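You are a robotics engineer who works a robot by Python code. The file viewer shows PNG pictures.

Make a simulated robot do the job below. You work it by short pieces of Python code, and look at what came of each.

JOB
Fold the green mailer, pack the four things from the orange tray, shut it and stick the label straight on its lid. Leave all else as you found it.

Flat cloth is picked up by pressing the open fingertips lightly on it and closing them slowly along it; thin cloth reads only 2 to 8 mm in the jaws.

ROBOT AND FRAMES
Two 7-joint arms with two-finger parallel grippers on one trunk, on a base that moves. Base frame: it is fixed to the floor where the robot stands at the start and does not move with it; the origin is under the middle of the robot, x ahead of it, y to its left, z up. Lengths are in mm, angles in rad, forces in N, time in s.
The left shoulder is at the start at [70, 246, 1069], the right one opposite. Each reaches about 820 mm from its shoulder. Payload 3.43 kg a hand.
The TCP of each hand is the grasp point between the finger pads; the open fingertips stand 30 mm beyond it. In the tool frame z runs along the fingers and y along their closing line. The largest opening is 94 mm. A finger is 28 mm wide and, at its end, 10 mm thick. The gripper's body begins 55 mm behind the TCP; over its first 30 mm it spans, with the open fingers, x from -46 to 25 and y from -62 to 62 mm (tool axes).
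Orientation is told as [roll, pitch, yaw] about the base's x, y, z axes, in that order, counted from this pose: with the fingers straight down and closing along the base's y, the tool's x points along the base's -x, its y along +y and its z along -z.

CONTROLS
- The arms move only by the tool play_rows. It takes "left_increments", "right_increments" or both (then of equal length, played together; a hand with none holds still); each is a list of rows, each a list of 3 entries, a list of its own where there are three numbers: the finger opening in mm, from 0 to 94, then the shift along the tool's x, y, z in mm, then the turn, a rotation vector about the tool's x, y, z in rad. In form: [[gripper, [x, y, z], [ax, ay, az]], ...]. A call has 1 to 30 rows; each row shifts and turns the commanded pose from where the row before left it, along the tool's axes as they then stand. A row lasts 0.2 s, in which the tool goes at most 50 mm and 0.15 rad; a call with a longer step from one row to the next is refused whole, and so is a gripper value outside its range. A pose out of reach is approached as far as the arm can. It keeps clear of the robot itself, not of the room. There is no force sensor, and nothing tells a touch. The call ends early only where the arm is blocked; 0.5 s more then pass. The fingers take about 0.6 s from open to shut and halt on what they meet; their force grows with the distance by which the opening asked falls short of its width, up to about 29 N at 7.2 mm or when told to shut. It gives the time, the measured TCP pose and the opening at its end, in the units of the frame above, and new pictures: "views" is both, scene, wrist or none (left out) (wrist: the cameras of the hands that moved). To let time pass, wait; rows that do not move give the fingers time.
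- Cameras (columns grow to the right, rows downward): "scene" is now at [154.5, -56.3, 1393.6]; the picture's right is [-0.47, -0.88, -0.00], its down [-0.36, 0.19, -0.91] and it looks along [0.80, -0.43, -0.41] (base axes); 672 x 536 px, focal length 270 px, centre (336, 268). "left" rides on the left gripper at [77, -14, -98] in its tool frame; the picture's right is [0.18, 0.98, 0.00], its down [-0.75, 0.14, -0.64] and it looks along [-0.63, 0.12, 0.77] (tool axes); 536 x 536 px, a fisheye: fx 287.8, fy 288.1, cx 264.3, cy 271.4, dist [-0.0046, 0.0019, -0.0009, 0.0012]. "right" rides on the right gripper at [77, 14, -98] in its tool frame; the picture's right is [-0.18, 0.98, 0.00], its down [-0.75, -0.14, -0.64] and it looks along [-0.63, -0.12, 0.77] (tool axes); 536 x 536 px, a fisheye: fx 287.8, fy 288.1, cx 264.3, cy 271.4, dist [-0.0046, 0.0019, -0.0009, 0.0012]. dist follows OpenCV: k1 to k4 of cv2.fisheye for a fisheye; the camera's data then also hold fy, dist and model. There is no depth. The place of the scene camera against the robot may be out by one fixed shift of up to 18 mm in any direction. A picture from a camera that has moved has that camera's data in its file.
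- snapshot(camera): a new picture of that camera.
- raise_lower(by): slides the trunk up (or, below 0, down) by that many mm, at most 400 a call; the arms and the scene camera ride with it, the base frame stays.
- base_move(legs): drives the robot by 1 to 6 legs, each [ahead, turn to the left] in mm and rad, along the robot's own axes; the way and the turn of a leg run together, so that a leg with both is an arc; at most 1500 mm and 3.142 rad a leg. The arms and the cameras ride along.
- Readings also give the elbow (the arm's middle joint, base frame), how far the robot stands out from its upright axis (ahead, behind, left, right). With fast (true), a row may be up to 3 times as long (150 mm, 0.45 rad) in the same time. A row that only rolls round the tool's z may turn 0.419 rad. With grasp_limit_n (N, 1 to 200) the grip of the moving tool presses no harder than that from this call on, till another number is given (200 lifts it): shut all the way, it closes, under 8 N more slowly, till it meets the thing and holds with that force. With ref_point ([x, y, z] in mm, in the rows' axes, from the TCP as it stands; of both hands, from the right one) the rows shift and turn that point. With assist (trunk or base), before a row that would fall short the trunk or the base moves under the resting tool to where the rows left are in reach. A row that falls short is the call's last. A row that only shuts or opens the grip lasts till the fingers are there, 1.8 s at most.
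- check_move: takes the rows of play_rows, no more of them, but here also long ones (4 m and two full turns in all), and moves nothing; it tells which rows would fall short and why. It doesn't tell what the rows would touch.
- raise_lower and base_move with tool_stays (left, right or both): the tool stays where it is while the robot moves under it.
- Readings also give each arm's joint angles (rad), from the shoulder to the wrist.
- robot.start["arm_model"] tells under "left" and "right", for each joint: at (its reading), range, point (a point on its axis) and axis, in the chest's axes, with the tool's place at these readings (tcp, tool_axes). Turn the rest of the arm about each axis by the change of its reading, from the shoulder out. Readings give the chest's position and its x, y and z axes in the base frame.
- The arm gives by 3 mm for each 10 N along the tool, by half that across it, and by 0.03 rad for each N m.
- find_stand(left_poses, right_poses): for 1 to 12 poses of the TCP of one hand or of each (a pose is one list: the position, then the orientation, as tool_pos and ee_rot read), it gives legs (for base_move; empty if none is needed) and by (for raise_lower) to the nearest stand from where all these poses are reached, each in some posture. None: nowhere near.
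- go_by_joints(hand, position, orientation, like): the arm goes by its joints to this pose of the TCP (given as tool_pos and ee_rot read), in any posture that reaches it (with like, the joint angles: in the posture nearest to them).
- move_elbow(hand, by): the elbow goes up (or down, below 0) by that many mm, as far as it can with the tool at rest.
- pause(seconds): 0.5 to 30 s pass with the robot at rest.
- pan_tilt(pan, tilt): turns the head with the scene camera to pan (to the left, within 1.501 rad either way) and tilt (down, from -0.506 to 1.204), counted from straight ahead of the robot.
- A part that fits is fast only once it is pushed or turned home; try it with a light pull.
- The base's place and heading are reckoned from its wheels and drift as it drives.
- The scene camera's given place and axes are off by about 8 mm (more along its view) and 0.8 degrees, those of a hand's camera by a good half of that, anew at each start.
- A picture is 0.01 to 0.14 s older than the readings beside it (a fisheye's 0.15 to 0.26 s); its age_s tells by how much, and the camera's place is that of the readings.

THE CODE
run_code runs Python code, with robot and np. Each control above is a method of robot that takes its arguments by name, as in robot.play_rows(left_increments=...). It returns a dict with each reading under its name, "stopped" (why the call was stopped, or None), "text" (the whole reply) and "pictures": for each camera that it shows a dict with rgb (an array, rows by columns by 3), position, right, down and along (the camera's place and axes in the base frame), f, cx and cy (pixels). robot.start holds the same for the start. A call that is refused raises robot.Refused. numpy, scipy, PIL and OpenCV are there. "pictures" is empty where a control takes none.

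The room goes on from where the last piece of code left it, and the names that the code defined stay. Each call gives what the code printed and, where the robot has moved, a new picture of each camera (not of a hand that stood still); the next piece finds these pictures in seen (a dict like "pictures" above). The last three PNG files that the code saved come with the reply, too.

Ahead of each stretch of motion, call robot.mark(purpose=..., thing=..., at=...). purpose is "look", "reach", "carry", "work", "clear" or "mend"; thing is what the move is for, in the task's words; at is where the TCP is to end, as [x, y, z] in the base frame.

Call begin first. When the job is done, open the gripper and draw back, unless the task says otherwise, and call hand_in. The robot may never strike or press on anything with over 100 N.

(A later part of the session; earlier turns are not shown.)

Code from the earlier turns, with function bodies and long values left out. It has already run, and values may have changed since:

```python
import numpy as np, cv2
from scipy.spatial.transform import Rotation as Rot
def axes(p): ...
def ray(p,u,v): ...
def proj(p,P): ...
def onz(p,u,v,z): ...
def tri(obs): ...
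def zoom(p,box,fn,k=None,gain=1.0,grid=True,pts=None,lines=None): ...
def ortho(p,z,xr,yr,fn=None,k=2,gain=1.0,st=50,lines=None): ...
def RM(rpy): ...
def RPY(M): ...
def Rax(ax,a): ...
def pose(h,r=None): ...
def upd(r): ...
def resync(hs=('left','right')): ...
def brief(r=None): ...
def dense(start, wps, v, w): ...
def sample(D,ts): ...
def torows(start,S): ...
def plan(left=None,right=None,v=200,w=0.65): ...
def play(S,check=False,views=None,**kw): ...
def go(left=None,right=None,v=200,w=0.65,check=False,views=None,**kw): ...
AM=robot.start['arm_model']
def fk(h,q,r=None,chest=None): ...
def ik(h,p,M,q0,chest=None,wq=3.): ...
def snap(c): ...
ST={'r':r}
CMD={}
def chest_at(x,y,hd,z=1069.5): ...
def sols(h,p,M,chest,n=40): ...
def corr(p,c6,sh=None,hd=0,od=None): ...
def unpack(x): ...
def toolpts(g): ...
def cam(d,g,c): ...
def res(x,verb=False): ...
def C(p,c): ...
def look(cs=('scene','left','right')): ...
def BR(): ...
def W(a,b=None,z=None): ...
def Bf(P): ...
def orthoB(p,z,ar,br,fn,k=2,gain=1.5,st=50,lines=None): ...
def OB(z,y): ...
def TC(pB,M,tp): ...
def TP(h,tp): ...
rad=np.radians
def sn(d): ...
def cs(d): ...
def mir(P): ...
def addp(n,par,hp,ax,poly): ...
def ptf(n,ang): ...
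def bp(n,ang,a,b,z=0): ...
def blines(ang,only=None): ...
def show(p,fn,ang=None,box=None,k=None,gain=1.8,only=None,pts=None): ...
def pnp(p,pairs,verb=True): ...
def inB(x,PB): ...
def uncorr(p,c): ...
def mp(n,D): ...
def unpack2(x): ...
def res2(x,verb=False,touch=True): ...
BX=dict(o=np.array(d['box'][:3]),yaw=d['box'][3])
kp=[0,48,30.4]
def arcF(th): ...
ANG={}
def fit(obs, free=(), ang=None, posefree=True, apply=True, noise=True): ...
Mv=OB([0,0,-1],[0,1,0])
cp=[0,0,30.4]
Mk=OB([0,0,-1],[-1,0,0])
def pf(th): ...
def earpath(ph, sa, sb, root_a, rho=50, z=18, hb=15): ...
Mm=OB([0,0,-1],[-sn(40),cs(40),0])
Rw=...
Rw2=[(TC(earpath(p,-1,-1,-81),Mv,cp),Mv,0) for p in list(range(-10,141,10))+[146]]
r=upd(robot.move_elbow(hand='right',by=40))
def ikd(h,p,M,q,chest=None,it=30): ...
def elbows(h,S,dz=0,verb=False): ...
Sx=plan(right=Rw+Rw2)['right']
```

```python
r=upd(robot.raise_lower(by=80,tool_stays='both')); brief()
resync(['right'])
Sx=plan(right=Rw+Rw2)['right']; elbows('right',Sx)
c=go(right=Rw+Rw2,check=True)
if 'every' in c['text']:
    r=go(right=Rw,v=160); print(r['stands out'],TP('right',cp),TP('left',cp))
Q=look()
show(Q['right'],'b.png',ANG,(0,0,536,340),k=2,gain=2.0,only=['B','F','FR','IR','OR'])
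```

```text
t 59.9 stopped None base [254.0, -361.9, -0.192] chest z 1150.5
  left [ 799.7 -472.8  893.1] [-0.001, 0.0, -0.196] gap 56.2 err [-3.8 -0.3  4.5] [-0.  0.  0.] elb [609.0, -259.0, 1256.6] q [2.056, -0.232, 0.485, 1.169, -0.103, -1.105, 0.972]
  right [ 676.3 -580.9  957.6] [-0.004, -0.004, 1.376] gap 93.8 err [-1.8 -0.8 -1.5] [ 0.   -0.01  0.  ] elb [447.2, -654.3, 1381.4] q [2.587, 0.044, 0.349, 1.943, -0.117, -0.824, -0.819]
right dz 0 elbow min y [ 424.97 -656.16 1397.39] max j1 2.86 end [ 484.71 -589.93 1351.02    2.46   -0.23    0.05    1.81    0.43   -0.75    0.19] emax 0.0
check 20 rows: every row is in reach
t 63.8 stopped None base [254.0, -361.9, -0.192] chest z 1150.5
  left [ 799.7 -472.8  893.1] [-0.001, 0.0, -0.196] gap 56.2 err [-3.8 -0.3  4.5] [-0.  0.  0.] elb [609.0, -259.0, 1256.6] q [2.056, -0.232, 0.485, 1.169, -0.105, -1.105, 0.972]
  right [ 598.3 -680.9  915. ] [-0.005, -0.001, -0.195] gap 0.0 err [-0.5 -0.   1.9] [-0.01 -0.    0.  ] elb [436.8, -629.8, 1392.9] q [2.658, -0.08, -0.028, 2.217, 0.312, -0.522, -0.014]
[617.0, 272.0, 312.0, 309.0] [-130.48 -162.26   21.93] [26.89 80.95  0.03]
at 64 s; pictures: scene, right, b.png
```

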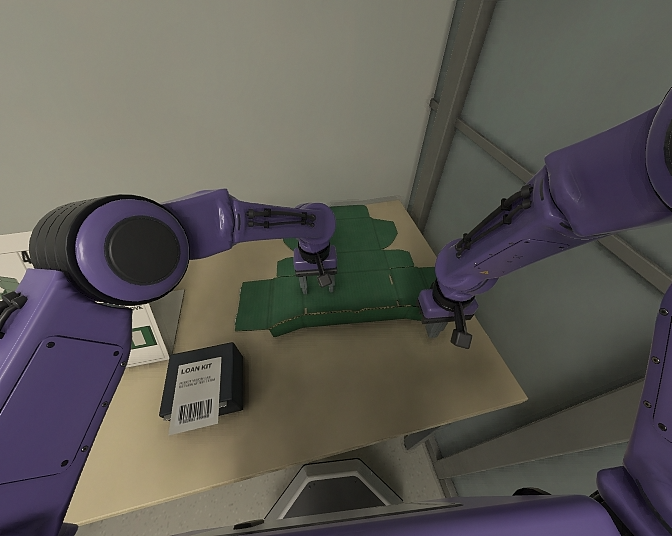

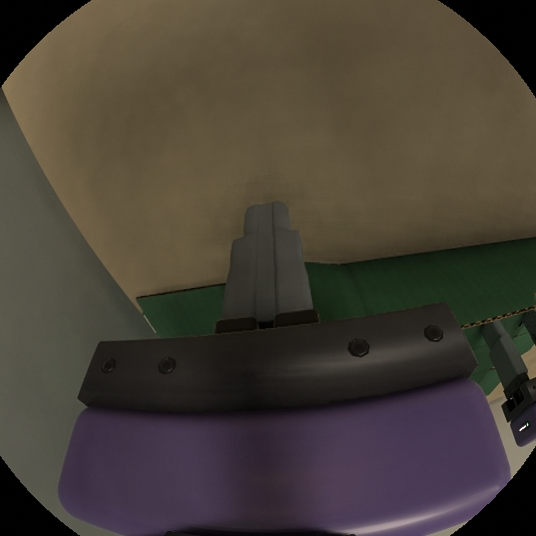

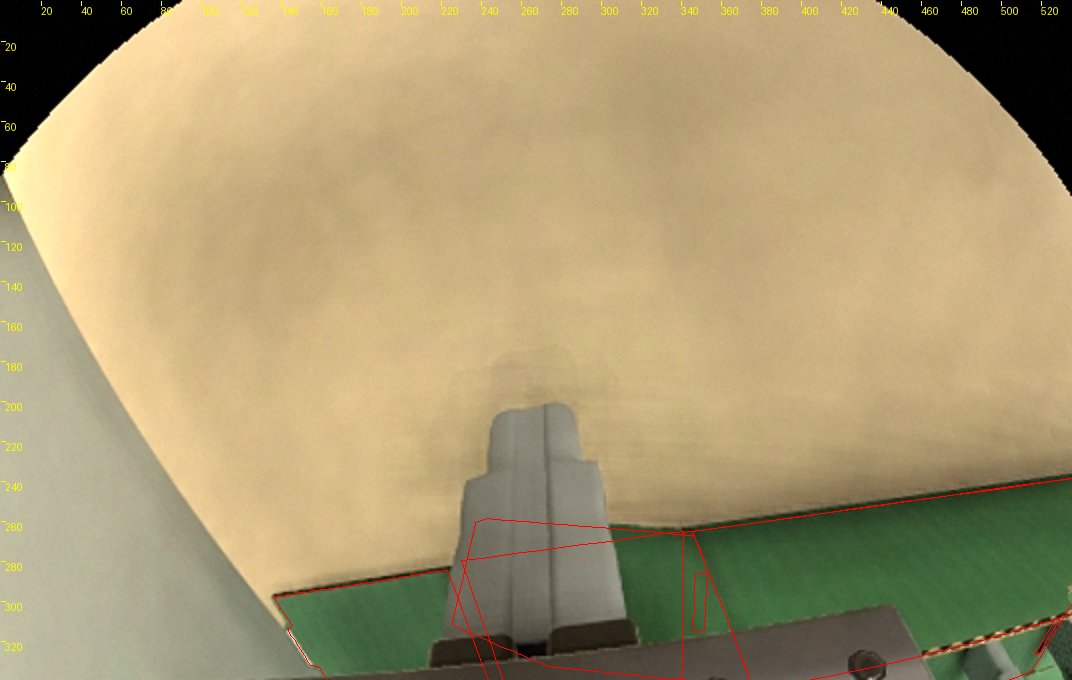

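```python
robot.mark(purpose='work',thing='green mailer, right front ear',at=[float(v) for v in Rw2[-1][0]])
r=go(right=Rw2,v=90); print(TP('right',cp))
Q=look()
show(Q['right'],'a.png',dict(F=81,FR=145),(100,0,536,340),k=2,gain=2.0,only=['B','F','FR'])
show(Q['left'],'b.png',dict(F=81,FR=145),(0,0,300,340),k=3,gain=2.0,only=['B','F','FR'])
```

```text
STOPPED stopped in row 11 (left hand): the arm was blocked; the commanded pose is now the measured one
t 66.4 stopped stopped in row 11 (left hand): the arm was blocked; the commanded pose is now the measured one base [254.2, -361.9, -0.191] chest z 1149.1
  left [ 804.5 -469.4  894.5] [-0.008, 0.0, -0.205] gap 57.6 err [1.  3.1 5.9] [-0.01  0.   -0.01] elb [607.4, -259.0, 1257.4] q [2.065, -0.216, 0.49, 1.18, -0.106, -1.1, 0.955]
  right [ 706.1 -656.6  913.9] [-0.015, 0.012, -0.2] gap 0.0 err [0. 0. 0.] [0. 0. 0.] elb [483.7, -607.3, 1351.3] q [2.456, -0.18, 0.005, 1.798, 0.398, -0.784, 0.176]
[ -29.81 -117.89   20.84]
at 67 s; pictures: scene, right, left, a.png, b.png
```

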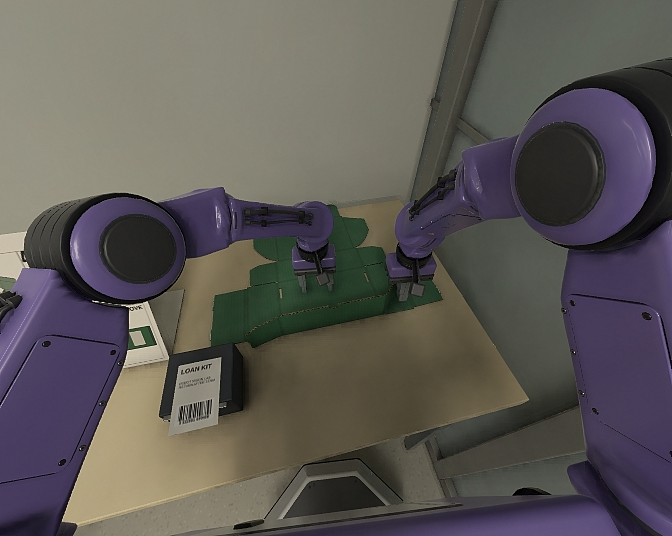

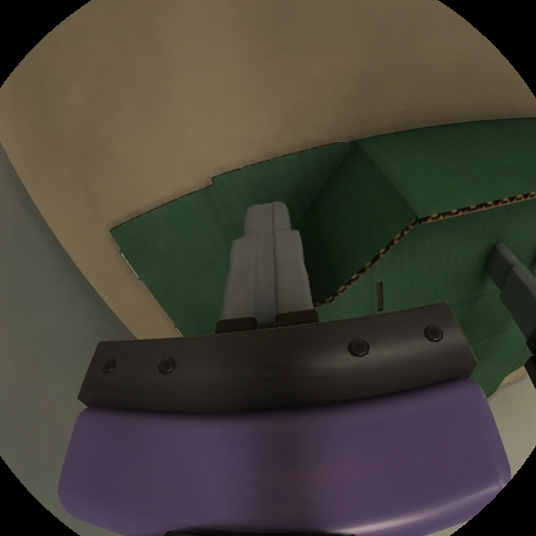

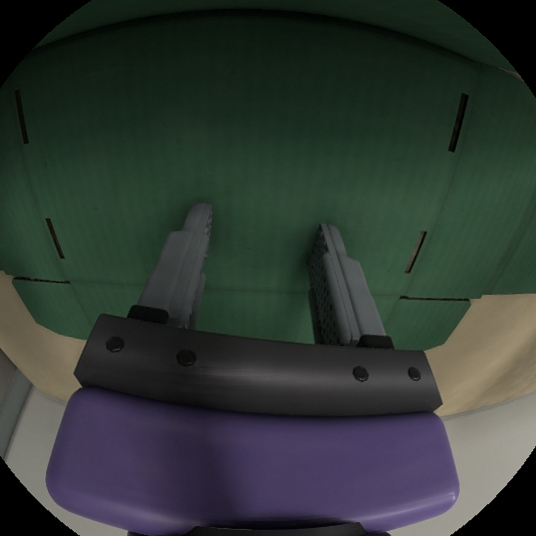

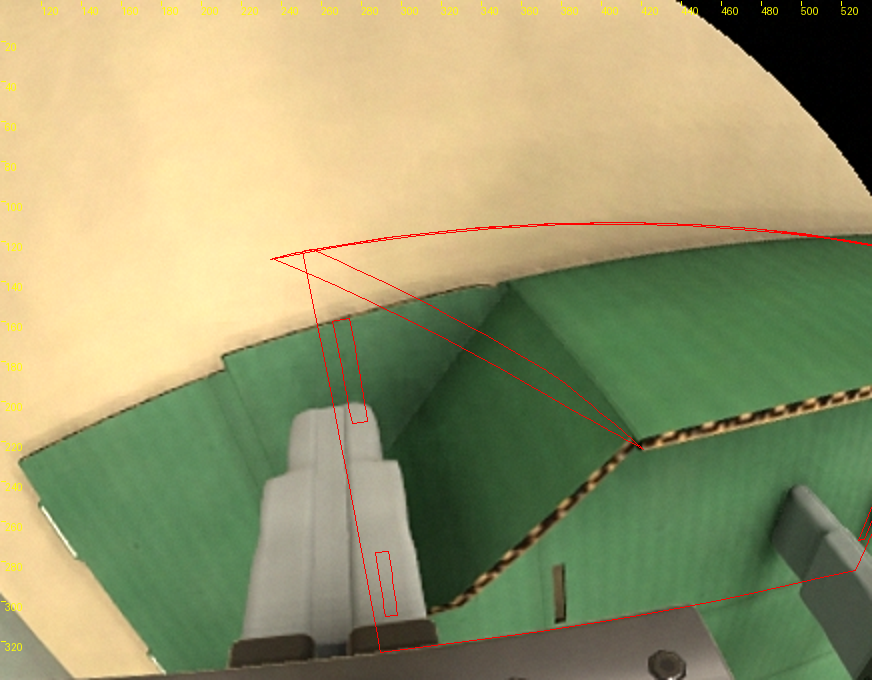

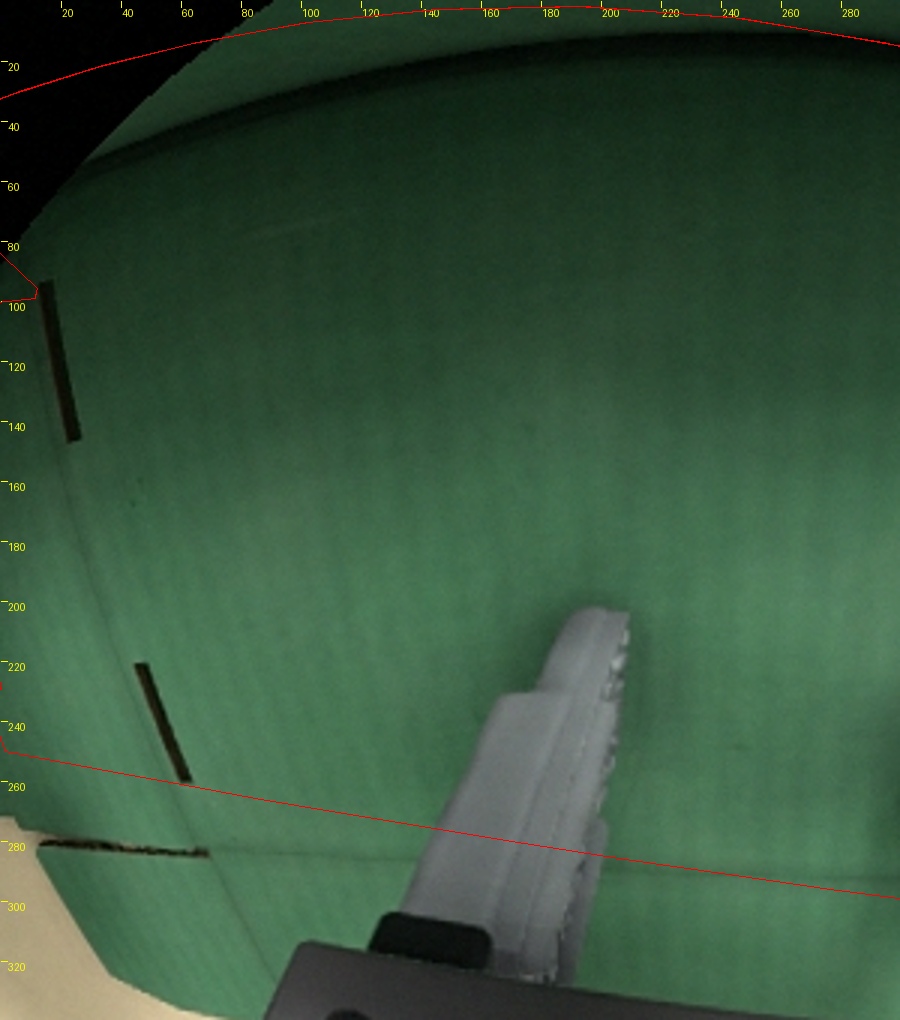

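```python
show(Q['scene'],'a.png',None,(150,190,460,400),k=5,gain=1.7)
show(Q['left'],'b.png',None,(280,0,536,360),k=3,gain=2.2)
```

```text
at 67 s; pictures: a.png, b.png
```

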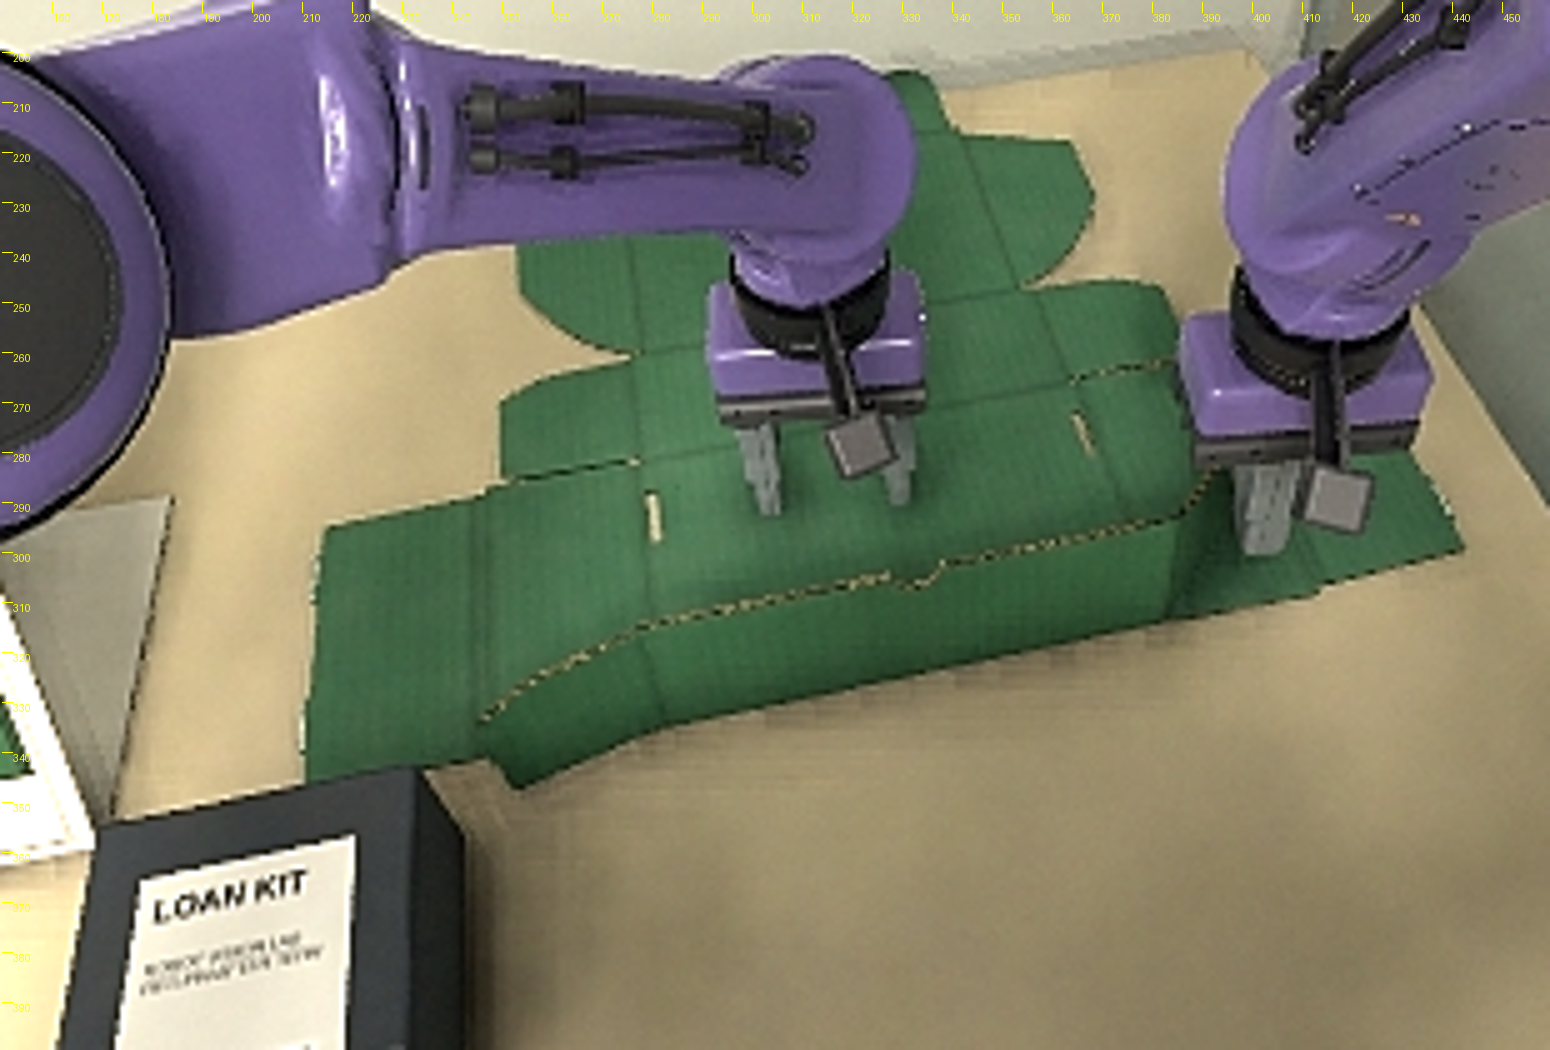

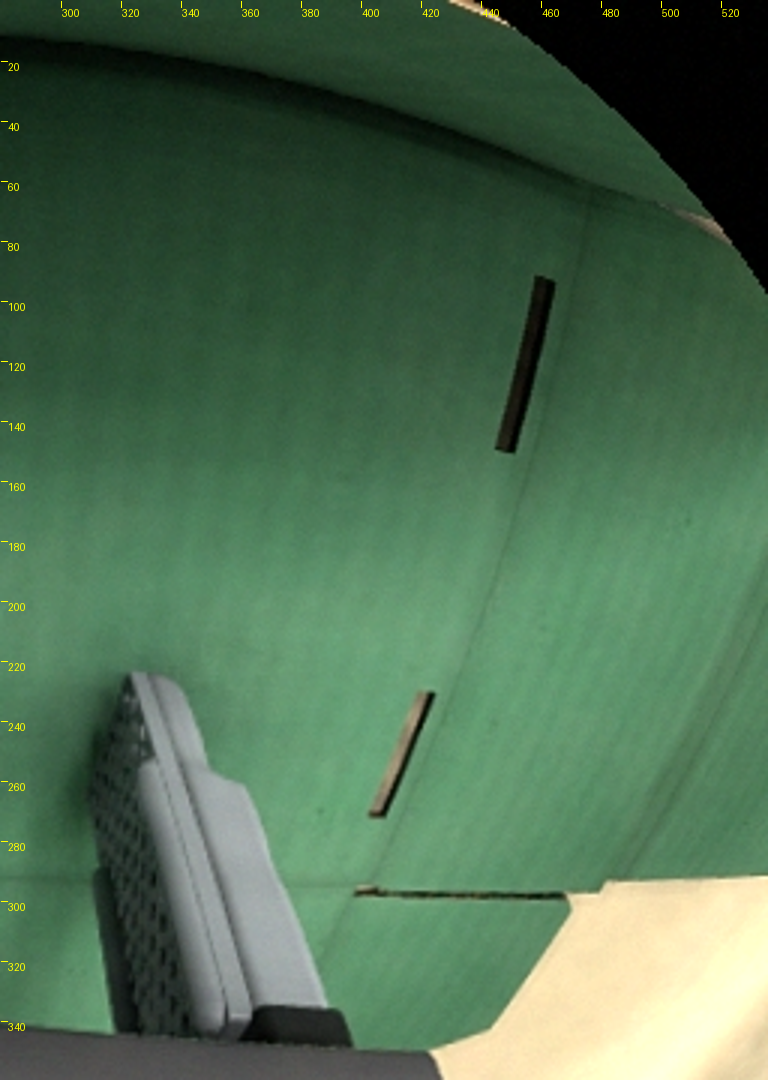

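```python
ANG.update(F=92,FR=50); BX['o']=W(0,50,0); BX['yaw']+=0.14
fit([(Q['left'],[('B',-41,114.7,455,120.5),('B',41,114.7,413.3,250.5),('B',-41,-114.7,19,119.5),('B',41,-114.7,53.5,240),('B',79.5,119,397.5,296),('B',79.5,-119,69,283.5)]),
(Q['right'],[('IR',-72,-280.8,109,227),('OR',-78.5,-199.7,210.5,173.5),('F',-154.4,-119,420,220),('FR',-149.1,-168.2,332,299),('B',41,-114.7,378.7,293)]),
(Q['scene'],[('IL',72,280.8,214.5,294.7),('IR',-72,-280.8,442.3,299),('B',41,114.7,280.3,293),('B',41,-114.7,366.3,276.2),('TR',278,-178.5,363.5,217.7),('F',-154.4,119,277,314),('FL',-84,192.3,253.5,347.3,-2.6)])],free=['F','FR','FL'])
print(BX, TP('left',cp),TP('right',cp))
for n,P in(('disp back right',[660,-272,860]),('disp back left',[667,-155,860]),('card foot',[880,-140,860])): print(n,Bf(P))
show(Q['right'],'a.png',ANG,(100,100,536,340),k=3,gain=2.0,only=['B','F','FR'])
```

```text
rms 1.02 shift B [-0.76  7.11  0.  ] yaw deg -0.11 {'F': 97.4, 'FR': 47.1, 'FL': -14.6} cam [ 1.95 -3.07  1.55 -2.62  2.91  2.    0.67  0.17  0.12]
{'o': array([ 766.96, -490.87,  862.67]), 'yaw': np.float64(-0.05631183209063577)} [36.24 23.3   1.43] [ -51.86 -169.3    20.84]
disp back right [-119.11  212.5    -2.67]
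disp back left [-118.71  329.71   -2.67]
card foot [ 93.11 356.67  -2.67]
at 67 s; pictures: a.png
```

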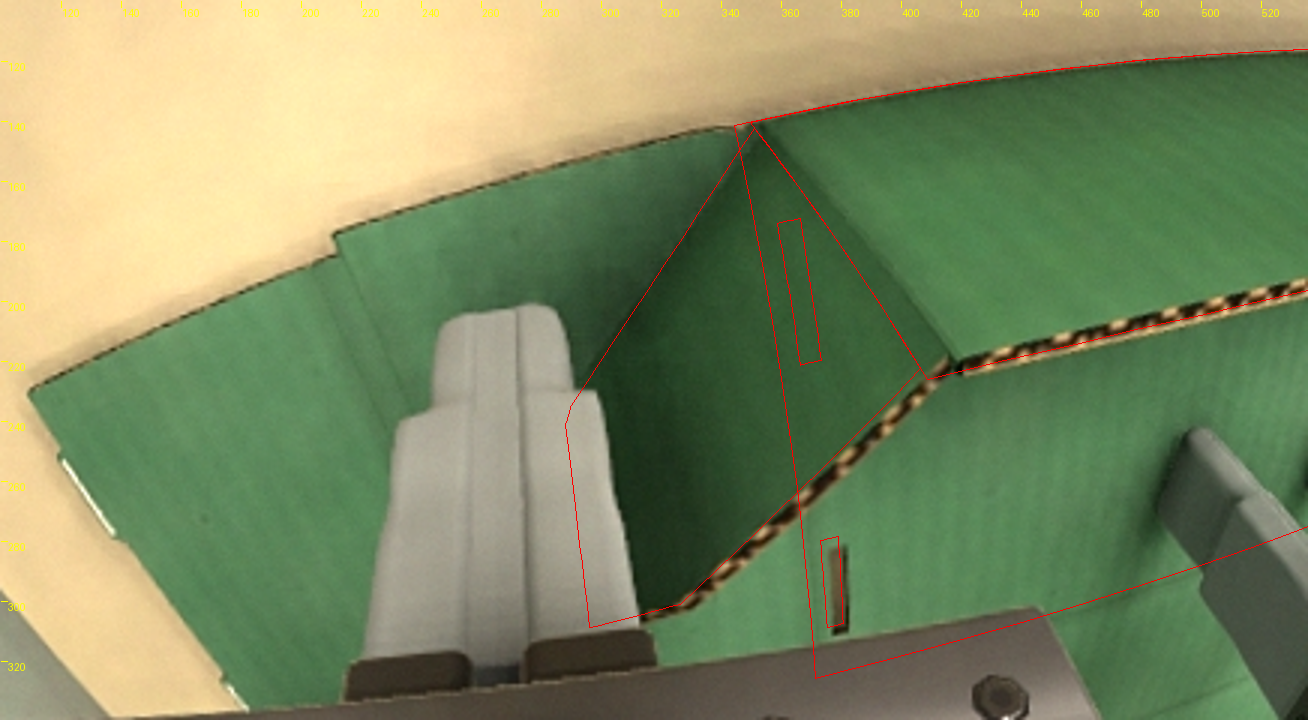

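```python
resync(); CMD['left'][2]=56; CMD['right'][2]=0
Mv=OB([0,0,-1],[0,1,0])
def earpose(ph,sa,sb,root_a,rho=50,lean=18,z0=14,zs=6,off=0,Mb=None):
    d=np.array([-sa*sn(ph),sb*cs(ph)]); n=np.array([sa*cs(ph),sb*sn(ph)])
    c=np.array([root_a,sb*118.3])+rho*d+(1.3+off+13.6*abs(cs(ph))+10*abs(sn(ph)))*n
    M=BR()@Rax([-n[1],n[0],0],rad(lean))@BR().T@(Mv if Mb is None else Mb)
    return (TC([c[0],c[1],z0+zs*max(0,sn(ph))],M,cp),M,0)
print(BR().T@earpose(30,-1,-1,-80)[1][:,2])
robot.mark(purpose='mend',thing='green mailer, right front ear',at=[float(v) for v in earpose(85,-1,-1,-80.5)[0]])
r=go(right=[earpose(22,-1,-1,-80.5,off=5)],v=60,w=0.4)
ML=CMD['left'][1]; print(RPY(ML),TP('left',cp))
r=go(left=[(CMD['left'][0]+[0,0,-5],ML)],right=[earpose(20,-1,-1,-80.5,off=3)],v=30)
Qa=look(('right',))
r=go(right=[earpose(p,-1,-1,-80.5) for p in(30,40,50,60)],v=50)
Q=look()
show(Qa['right'],'a.png',dict(F=81,FR=20),(100,100,536,340),k=2,gain=2.0,only=['B','F','FR'])
show(Q['right'],'b.png',dict(F=81,FR=60),(100,100,536,340),k=2,gain=2.0,only=['B','F','FR'])
```

```text
[ 0.27  0.15 -0.95]
t 69.4 stopped None base [254.0, -361.9, -0.192] chest z 1149.6
  left [ 804.7 -470.4  894.3] [-0.006, 0.0, -0.205] gap 54.7 err [ 0.2 -1.  -0.2] [ 0. -0. -0.] elb [608.5, -259.9, 1260.3] q [2.061, -0.22, 0.487, 1.175, -0.106, -1.101, 0.956]
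  right [ 664.2 -664.5  908.6] [0.118, -0.291, -0.078] gap 0.0 err [-1.5 -2.4  0.8] [-0.   -0.   -0.01] elb [439.3, -688.7, 1377.9] q [2.601, 0.133, 0.051, 2.182, 0.197, -0.176, -0.281]
[-0.01  0.   -0.2 ] [36.5  22.38  1.23]
t 70.7 stopped None base [254.0, -361.9, -0.192] chest z 1149.0
  left [ 806.2 -471.   893.3] [-0.002, -0.005, -0.203] gap 55.9 err [ 1.7 -1.6  3.8] [ 0.01 -0.01  0.  ] elb [612.9, -259.4, 1256.8] q [2.058, -0.223, 0.483, 1.169, -0.108, -1.101, 0.958]
  right [ 663.1 -663.2  908.5] [0.11, -0.298, -0.073] gap 0.0 err [-2.6 -2.3  0.9] [-0. -0. -0.] elb [440.4, -685.3, 1381.3] q [2.601, 0.119, 0.054, 2.185, 0.197, -0.162, -0.279]
t 72.3 stopped None base [254.0, -361.9, -0.192] chest z 1149.0
  left [ 806.2 -471.   893.3] [-0.002, -0.005, -0.203] gap 55.9 err [ 1.7 -1.6  3.8] [ 0.01 -0.01  0.  ] elb [612.9, -259.4, 1256.8] q [2.058, -0.223, 0.483, 1.171, -0.108, -1.101, 0.958]
  right [ 705.6 -655.9  911.8] [0.27, -0.153, -0.077] gap 0.0 err [-1.8 -2.2  1. ] [-0.  0.  0.] elb [462.6, -715.5, 1351.5] q [2.47, 0.213, 0.099, 1.911, 0.279, -0.539, -0.19]
at 72 s; pictures: scene, right, a.png, b.png
```

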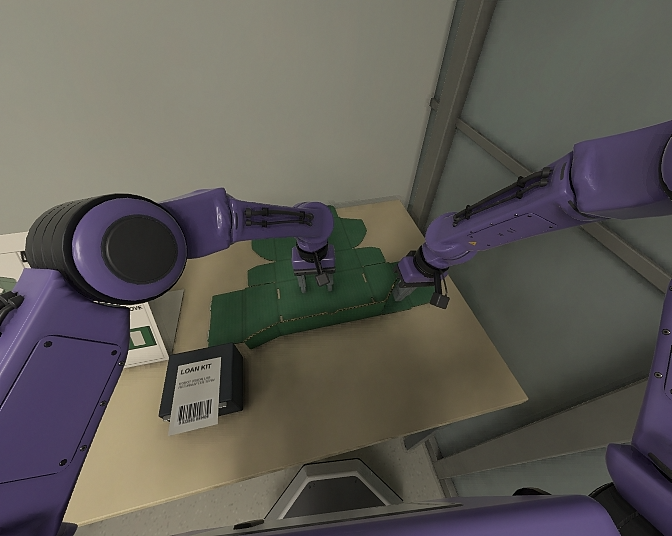

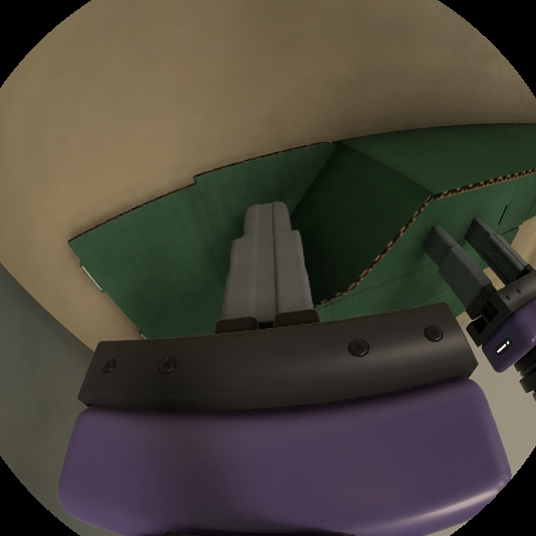

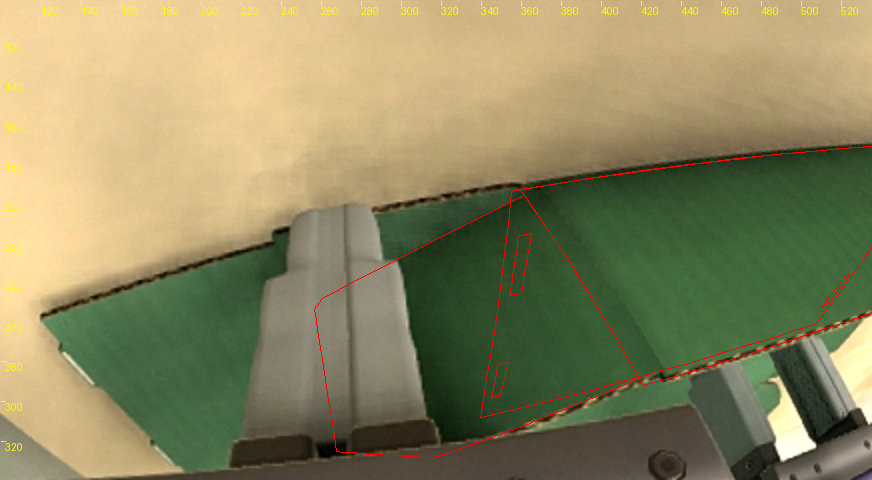

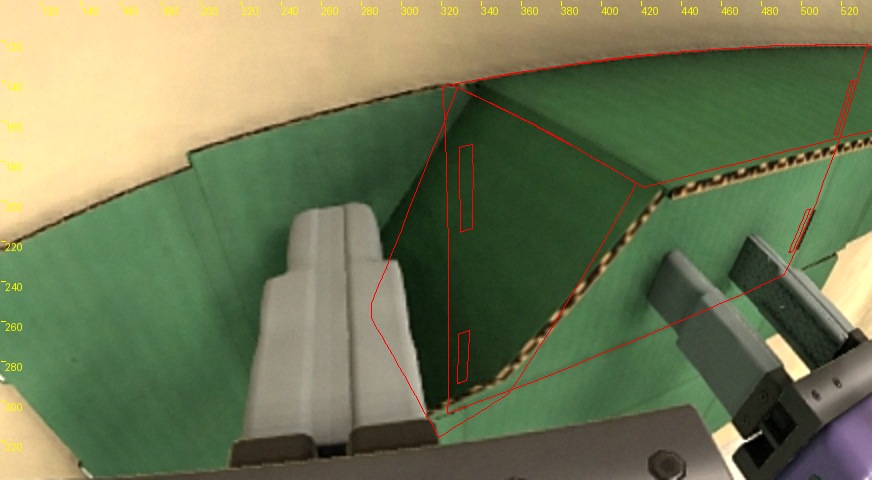

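```python
BX['o']=W(0,4.5,0)
robot.mark(purpose='work',thing='green mailer, right front ear',at=[float(v) for v in earpose(146,-1,-1,-80.5)[0]])
A=[earpose(p,-1,-1,-80.5,lean=l) for p,l in((70,16),(80,15),(90,13),(100,12),(110,10))]
B=[earpose(p,-1,-1,-80.5,lean=l) for p,l in((120,8),(130,6),(140,4),(148,3))]
elbows('right',plan(right=A+B,v=60)['right']); c=go(right=A+B,check=True)
r=go(right=A,v=60)
if not r['stopped'] and np.linalg.norm(pose('right')[0]-CMD['right'][0])<6: r=go(right=B,v=60)
Q=look()
show(Q['right'],'b.png',dict(F=81,FR=145),(100,60,536,340),k=3,gain=2.0,only=['B','F','FR'])
```

```text
right dz 0 elbow min y [ 462.58 -713.   1351.11] max j1 2.46 end [ 495.86 -584.07 1337.29    2.41   -0.24    0.17    1.68    0.37   -0.86    0.27] emax 0.2
check 5 rows: every row is in reach
t 74.0 stopped None base [254.0, -361.9, -0.192] chest z 1149.0
  left [ 806.2 -471.   893.3] [-0.002, -0.005, -0.203] gap 55.9 err [ 1.7 -1.6  3.8] [ 0.01 -0.01  0.  ] elb [612.9, -259.4, 1256.8] q [2.058, -0.223, 0.483, 1.169, -0.108, -1.101, 0.958]
  right [ 733.9 -605.7  913.2] [0.157, 0.056, -0.057] gap 0.0 err [-0.1 -0.4  1. ] [-0.01 -0.   -0.01] elb [499.1, -639.8, 1333.0] q [2.358, -0.059, 0.147, 1.646, 0.375, -0.901, 0.15]
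t 75.5 stopped None base [254.0, -361.9, -0.192] chest z 1149.9
  left [ 806.2 -471.1  893.3] [-0.002, -0.005, -0.203] gap 55.9 err [ 1.7 -1.7  3.8] [ 0.01 -0.01  0.  ] elb [612.9, -259.4, 1256.8] q [2.056, -0.225, 0.482, 1.169, -0.108, -1.1, 0.958]
  right [ 723.8 -571.7  910. ] [0.024, 0.043, -0.056] gap 0.0 err [-1.3 -1.2 -0.2] [-0. -0. -0.] elb [494.6, -590.8, 1339.4] q [2.402, -0.22, 0.185, 1.684, 0.318, -0.853, 0.302]
at 76 s; pictures: scene, right, b.png
```

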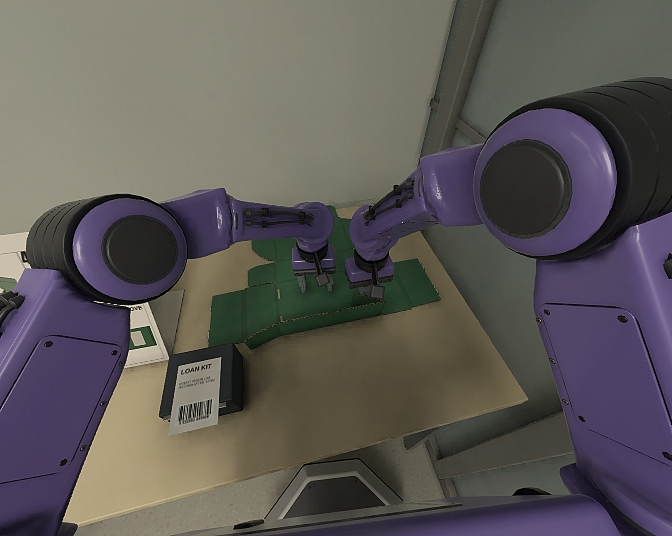

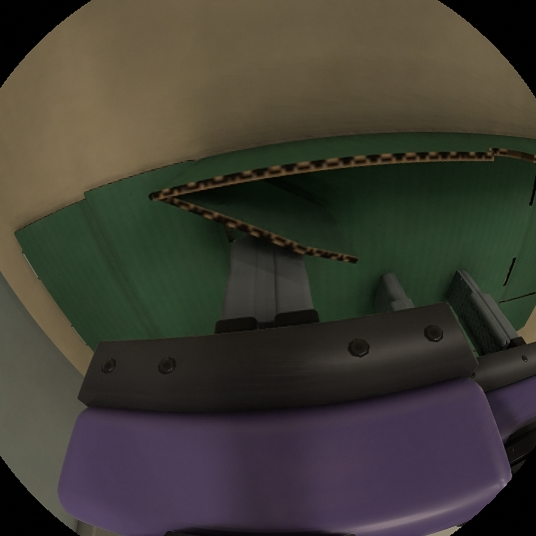

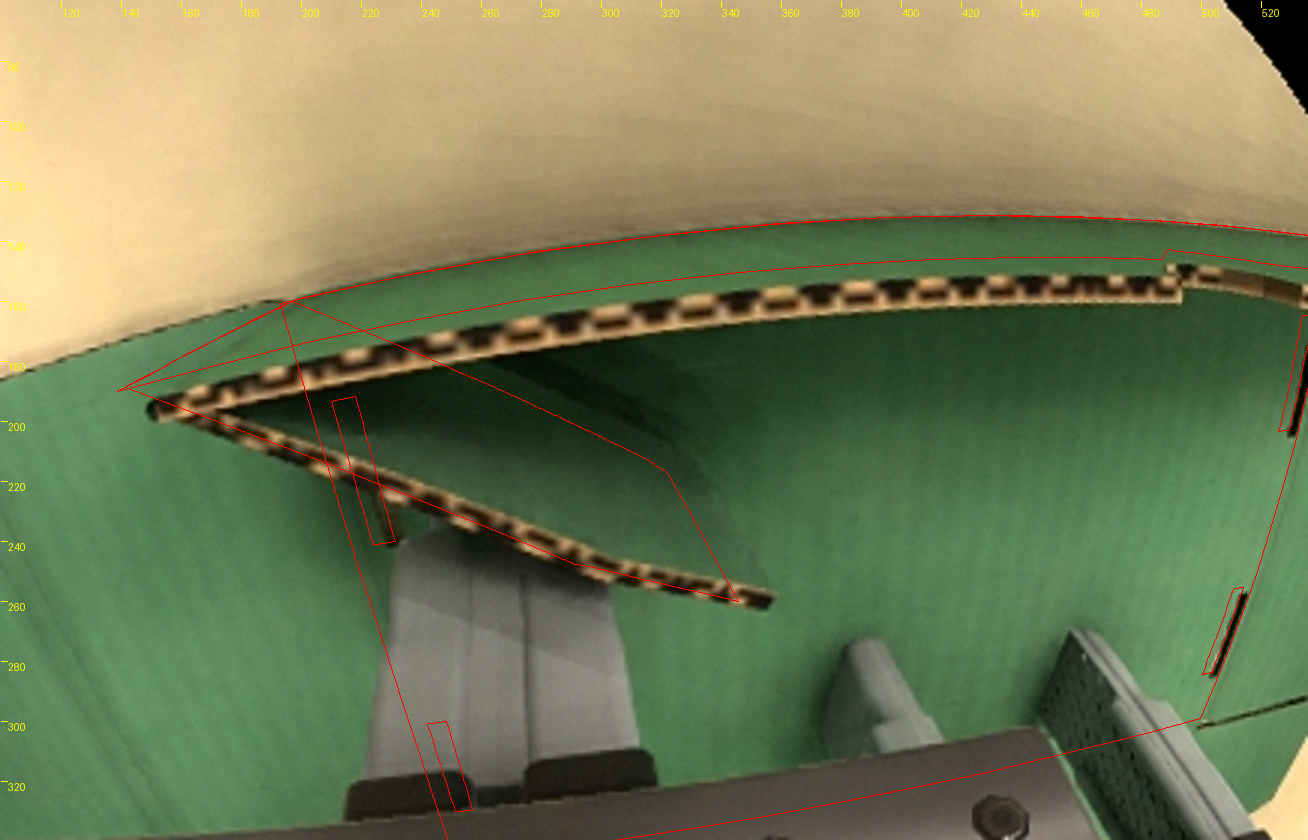

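```python
BX['o']=W(0,3,0)
Mv=OB([0,0,-1],[0,1,0])
Mr=OB([0,sn(3.6),-cs(3.6)],[0,1,0]); rp=[0,-48,30.4]   # outer finger of the right hand is the lower one
Rw=[earpose(120,-1,-1,-80.5,lean=3),earpose(95,-1,-1,-80.5,lean=3,off=3),(TC([-22,-165,24],Mv,cp),Mv,0),(TC([25,-165,30],Mv,cp),Mv,10),(TC([108,-198,16],Mr,rp),Mr,94)]
elbows('right',plan(right=Rw,v=120)['right']); c=go(right=Rw+[(TC([108,-198,-3],Mr,rp),Mr,94)],check=True)
if 'every' in c['text']:
    robot.mark(purpose='reach',thing='green mailer, right back ear',at=[float(v) for v in Rw[-1][0]])
    r=go(right=Rw,v=110)
    Q=look(); ANG.update(F=82,FR=80)
    show(Q['right'],'b.png',ANG,(0,0,536,340),k=3,gain=2.0)
```

```text
right dz 0 elbow min y [ 555.14 -639.64 1227.96] max j1 2.4 end [ 555.14 -639.64 1227.96    1.94   -0.1     0.09    0.85    0.37   -1.29    0.35] emax 0.0
check 7 rows: every row is in reach
t 78.5 stopped None base [254.0, -361.9, -0.192] chest z 1149.9
  left [ 806.1 -471.1  893.3] [-0.002, -0.005, -0.203] gap 55.9 err [ 1.6 -1.7  3.8] [ 0.01 -0.01  0.  ] elb [612.9, -259.4, 1256.8] q [2.056, -0.225, 0.483, 1.169, -0.108, -1.1, 0.958]
  right [ 865.9 -643.8  914.3] [0.058, -0.003, -0.055] gap 93.5 err [-0.8 -2.6  2.3] [-0.01 -0.    0.  ] elb [554.2, -641.8, 1229.8] q [1.957, -0.094, 0.098, 0.866, 0.361, -1.283, 0.342]
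at 79 s; pictures: scene, right, b.png
```

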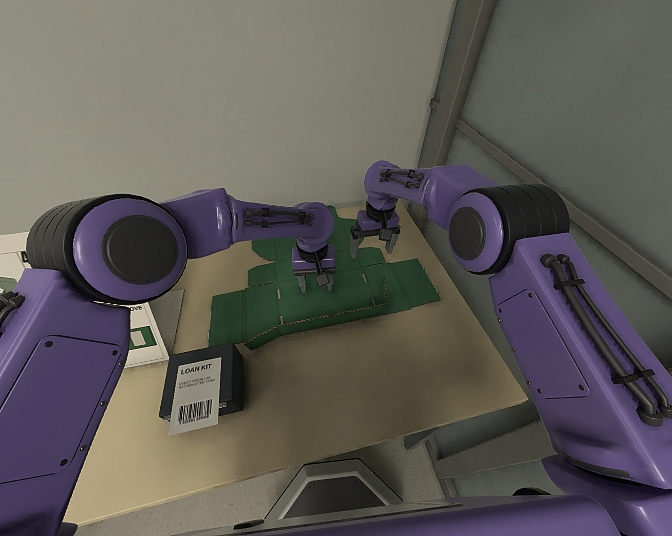

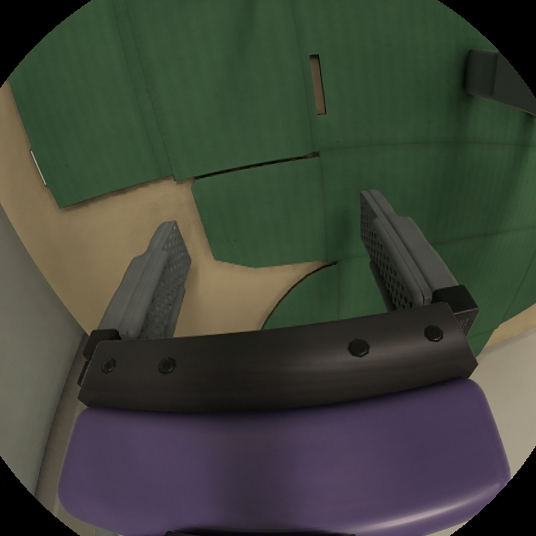

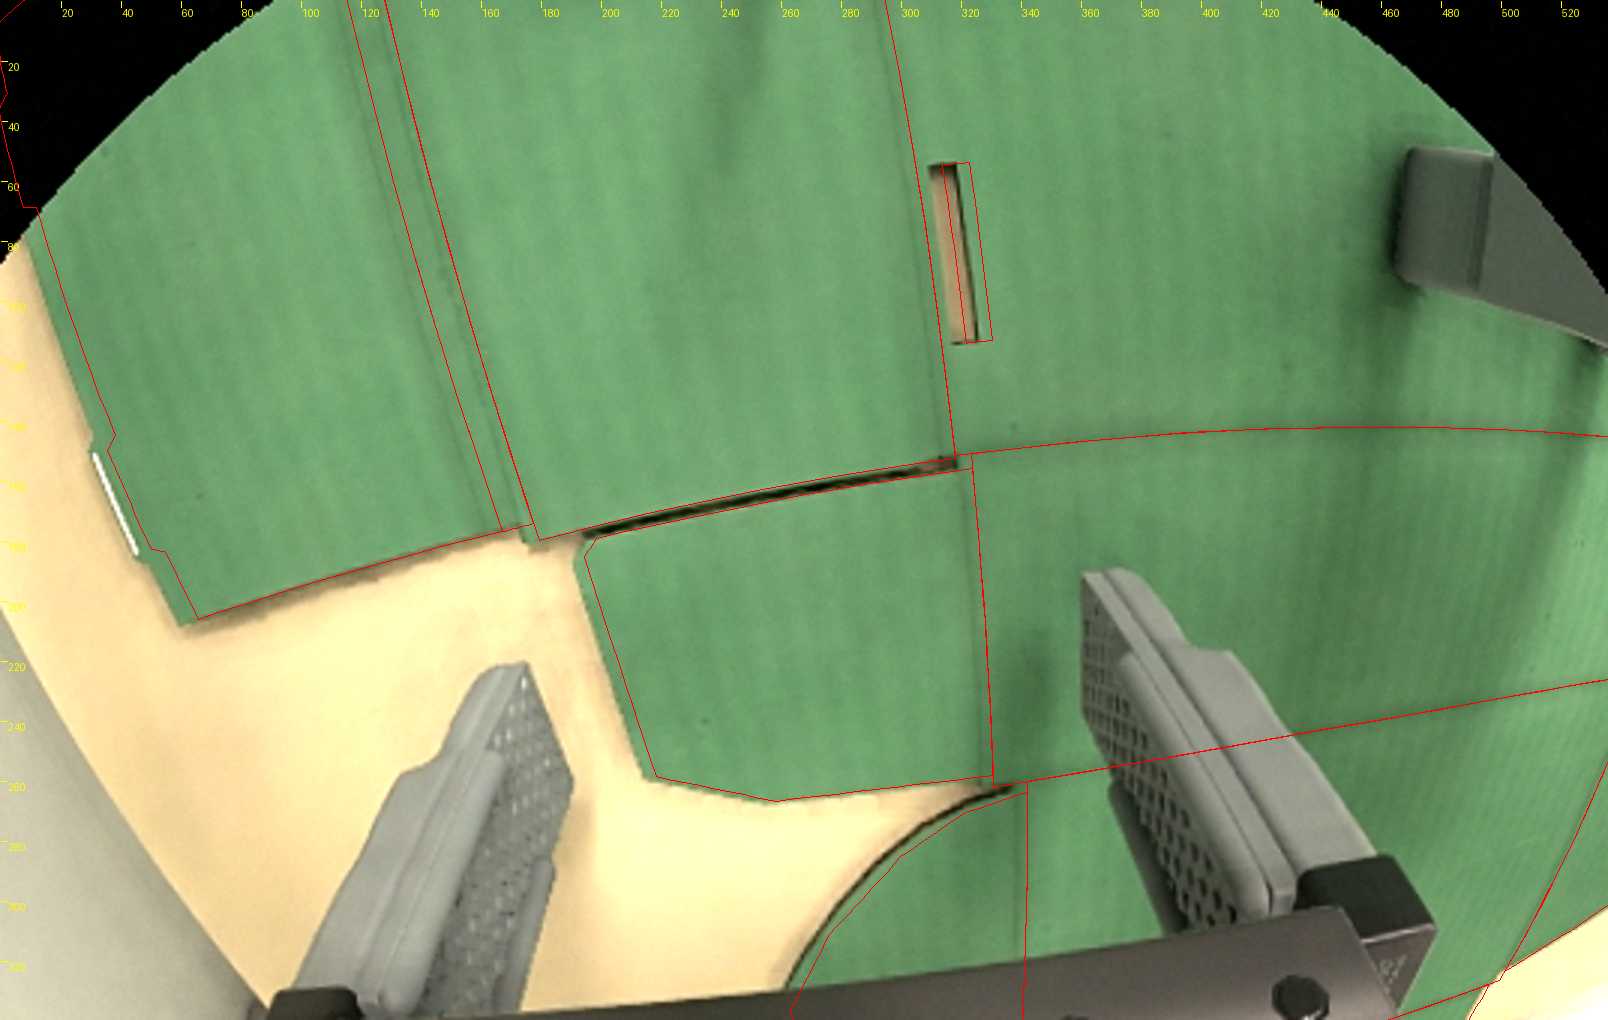

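```python
fit([(Q['right'],[('B',41,-114.7,317.2,84.2),('B',79.5,-119,318.8,153.5),('KR',136.7,-192.3,213.8,258.5),('KR',149.1,-168.2,253.5,267.2),('KR',84,-192.3,190.8,186.5),('OR',78.5,-199.7,174.2,181.2),('IR',72,-280.8,59.5,208.2)])],free=['OR'])
print(TP('right',rp),TP('left',cp))
show(Q['scene'],'a.png',ANG,(330,245,450,325),k=9,gain=1.9,only=['F','FR','IR'])
```

```text
rms 0.46 shift B [ 0.63 -2.46  0.  ] yaw deg -0.24 {'OR': 1.3} cam [ 0.   -0.   -0.45]
[ 107.77 -197.86   18.5 ] [37.41 16.98  0.23]
at 79 s; pictures: a.png
```

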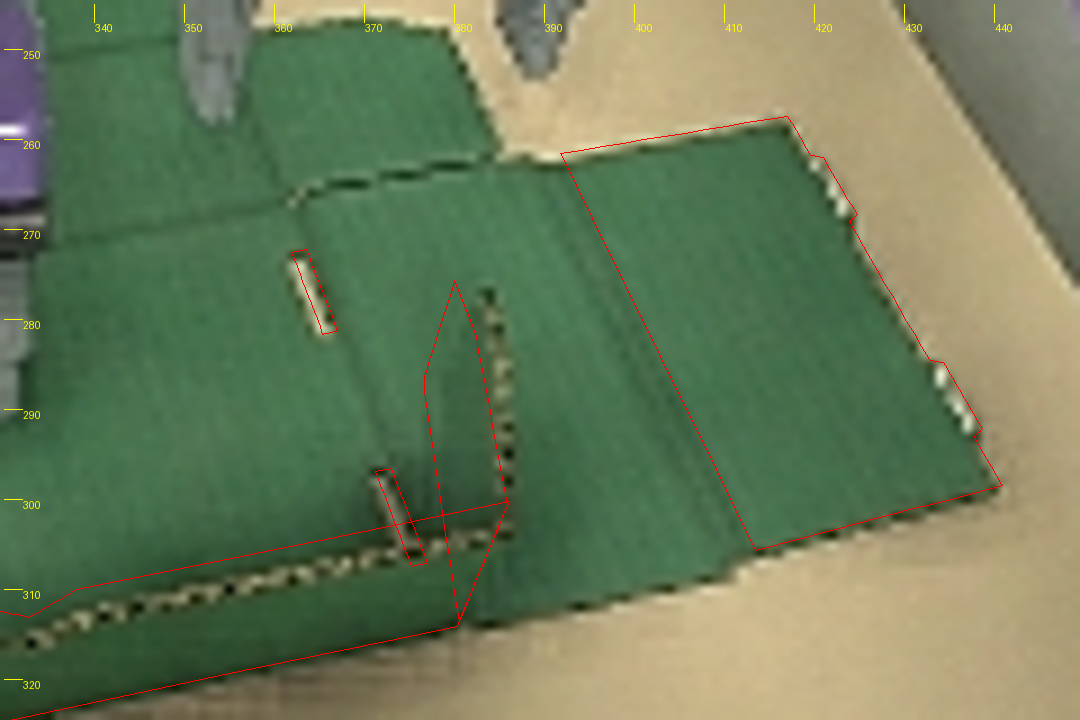

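```python
ANG.update(F=78,FR=70,OR=1)
Mv=OB([0,0,-1],[0,1,0]); Mr=OB([0,sn(3.6),-cs(3.6)],[0,1,0])
robot.mark(purpose='work',thing='green mailer, right back ear',at=[float(v) for v in TC([108,-160,55],Mr,rp)])
r=go(left=[(CMD['left'][0]+[0,0,-2],None)],right=[(TC([108,-195,-4],Mr,rp),Mr,94,45),(TC([108,-184,-4],Mr,rp),Mr,94,18)])
print(TP('right',rp)); Qa=look(('right',))
show(Qa['right'],'a.png',None,(130,150,260,300),k=5,gain=2.3)
```

```text
t 80.0 stopped None base [254.0, -361.9, -0.192] chest z 1149.2
  left [ 806.1 -471.1  893.3] [-0.001, -0.005, -0.203] gap 55.9 err [ 1.6 -1.7  5.8] [ 0.01 -0.01  0.  ] elb [612.9, -259.4, 1256.8] q [2.054, -0.223, 0.482, 1.166, -0.106, -1.103, 0.956]
  right [ 865.7 -636.7  894.2] [0.052, -0.006, -0.066] gap 93.8 err [-1.6 -6.5  2.2] [-0.01 -0.01 -0.01] elb [557.3, -638.4, 1220.3] q [1.918, -0.115, 0.091, 0.852, 0.351, -1.244, 0.353]
[ 106.73 -190.98   -1.32]
at 80 s; pictures: scene, right, a.png
```

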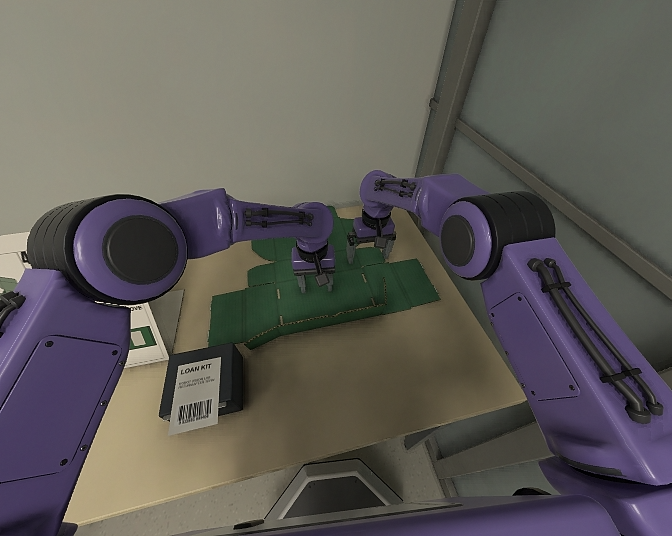

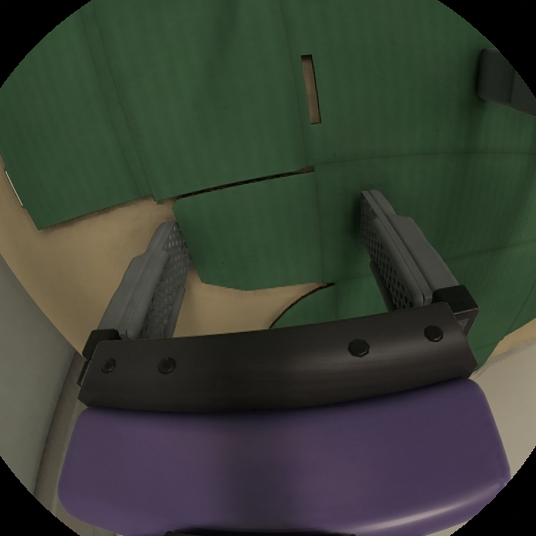

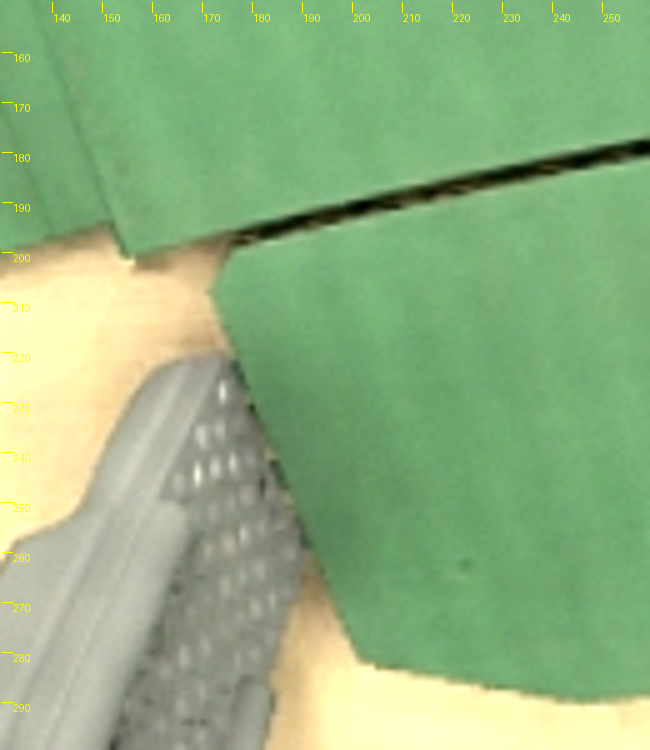

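```python
def hookarc(th,hb,R0,sb,a): 
    Rr=R0+0.04*th; return [a,sb*(hb+Rr*cs(th)),-4+Rr*sn(th)]
r=go(right=[(TC(hookarc(t,117,67,-1,108),Mr,rp),Mr,94,45) for t in range(0,61,5)])
print(TP('right',rp)); Qa=look(('right',))
if not r['stopped']:
    r=go(right=[(TC([108,-163,62],Mr,rp),Mr,94,70),(TC([108,-194,52],Mr,rp),Mr,94,110),(TC([108,-195,20],Mr,rp),Mr,94,110)])
Q=look()
show(Qa['right'],'a.png',dict(ANG,KR=58),(60,60,400,340),k=2,gain=2.0,only=['K','KR','B'])
show(Q['right'],'b.png',dict(ANG,KR=30),(60,60,400,340),k=2,gain=2.0,only=['K','KR','B'])
```

```text
t 83.0 stopped None base [254.0, -361.9, -0.192] chest z 1150.0
  left [ 806.2 -471.   893.3] [-0.002, -0.005, -0.201] gap 55.9 err [ 1.7 -1.6  5.8] [ 0.01 -0.01  0.  ] elb [612.9, -261.3, 1253.9] q [2.054, -0.225, 0.482, 1.166, -0.106, -1.103, 0.958]
  right [ 868.  -600.2  954.1] [0.057, -0.006, -0.064] gap 93.7 err [-1.3 -2.3  2. ] [-0.01 -0.01 -0.  ] elb [549.4, -620.2, 1249.9] q [2.03, -0.162, 0.131, 0.869, 0.393, -1.354, 0.452]
[ 106.91 -154.25   58.35]
t 84.5 stopped None base [254.0, -361.9, -0.192] chest z 1150.0
  left [ 806.2 -471.   893.3] [-0.002, -0.005, -0.201] gap 55.9 err [ 1.7 -1.6  5.8] [ 0.01 -0.01  0.  ] elb [612.9, -261.3, 1253.9] q [2.054, -0.225, 0.482, 1.166, -0.106, -1.103, 0.958]
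  right [ 865.1 -643.2  917.7] [0.057, -0.006, -0.064] gap 93.7 err [-1.6 -2.1  1.7] [-0.01 -0.01 -0.  ] elb [553.9, -640.4, 1233.3] q [1.965, -0.093, 0.101, 0.871, 0.356, -1.283, 0.354]
at 85 s; pictures: scene, right, a.png, b.png
```

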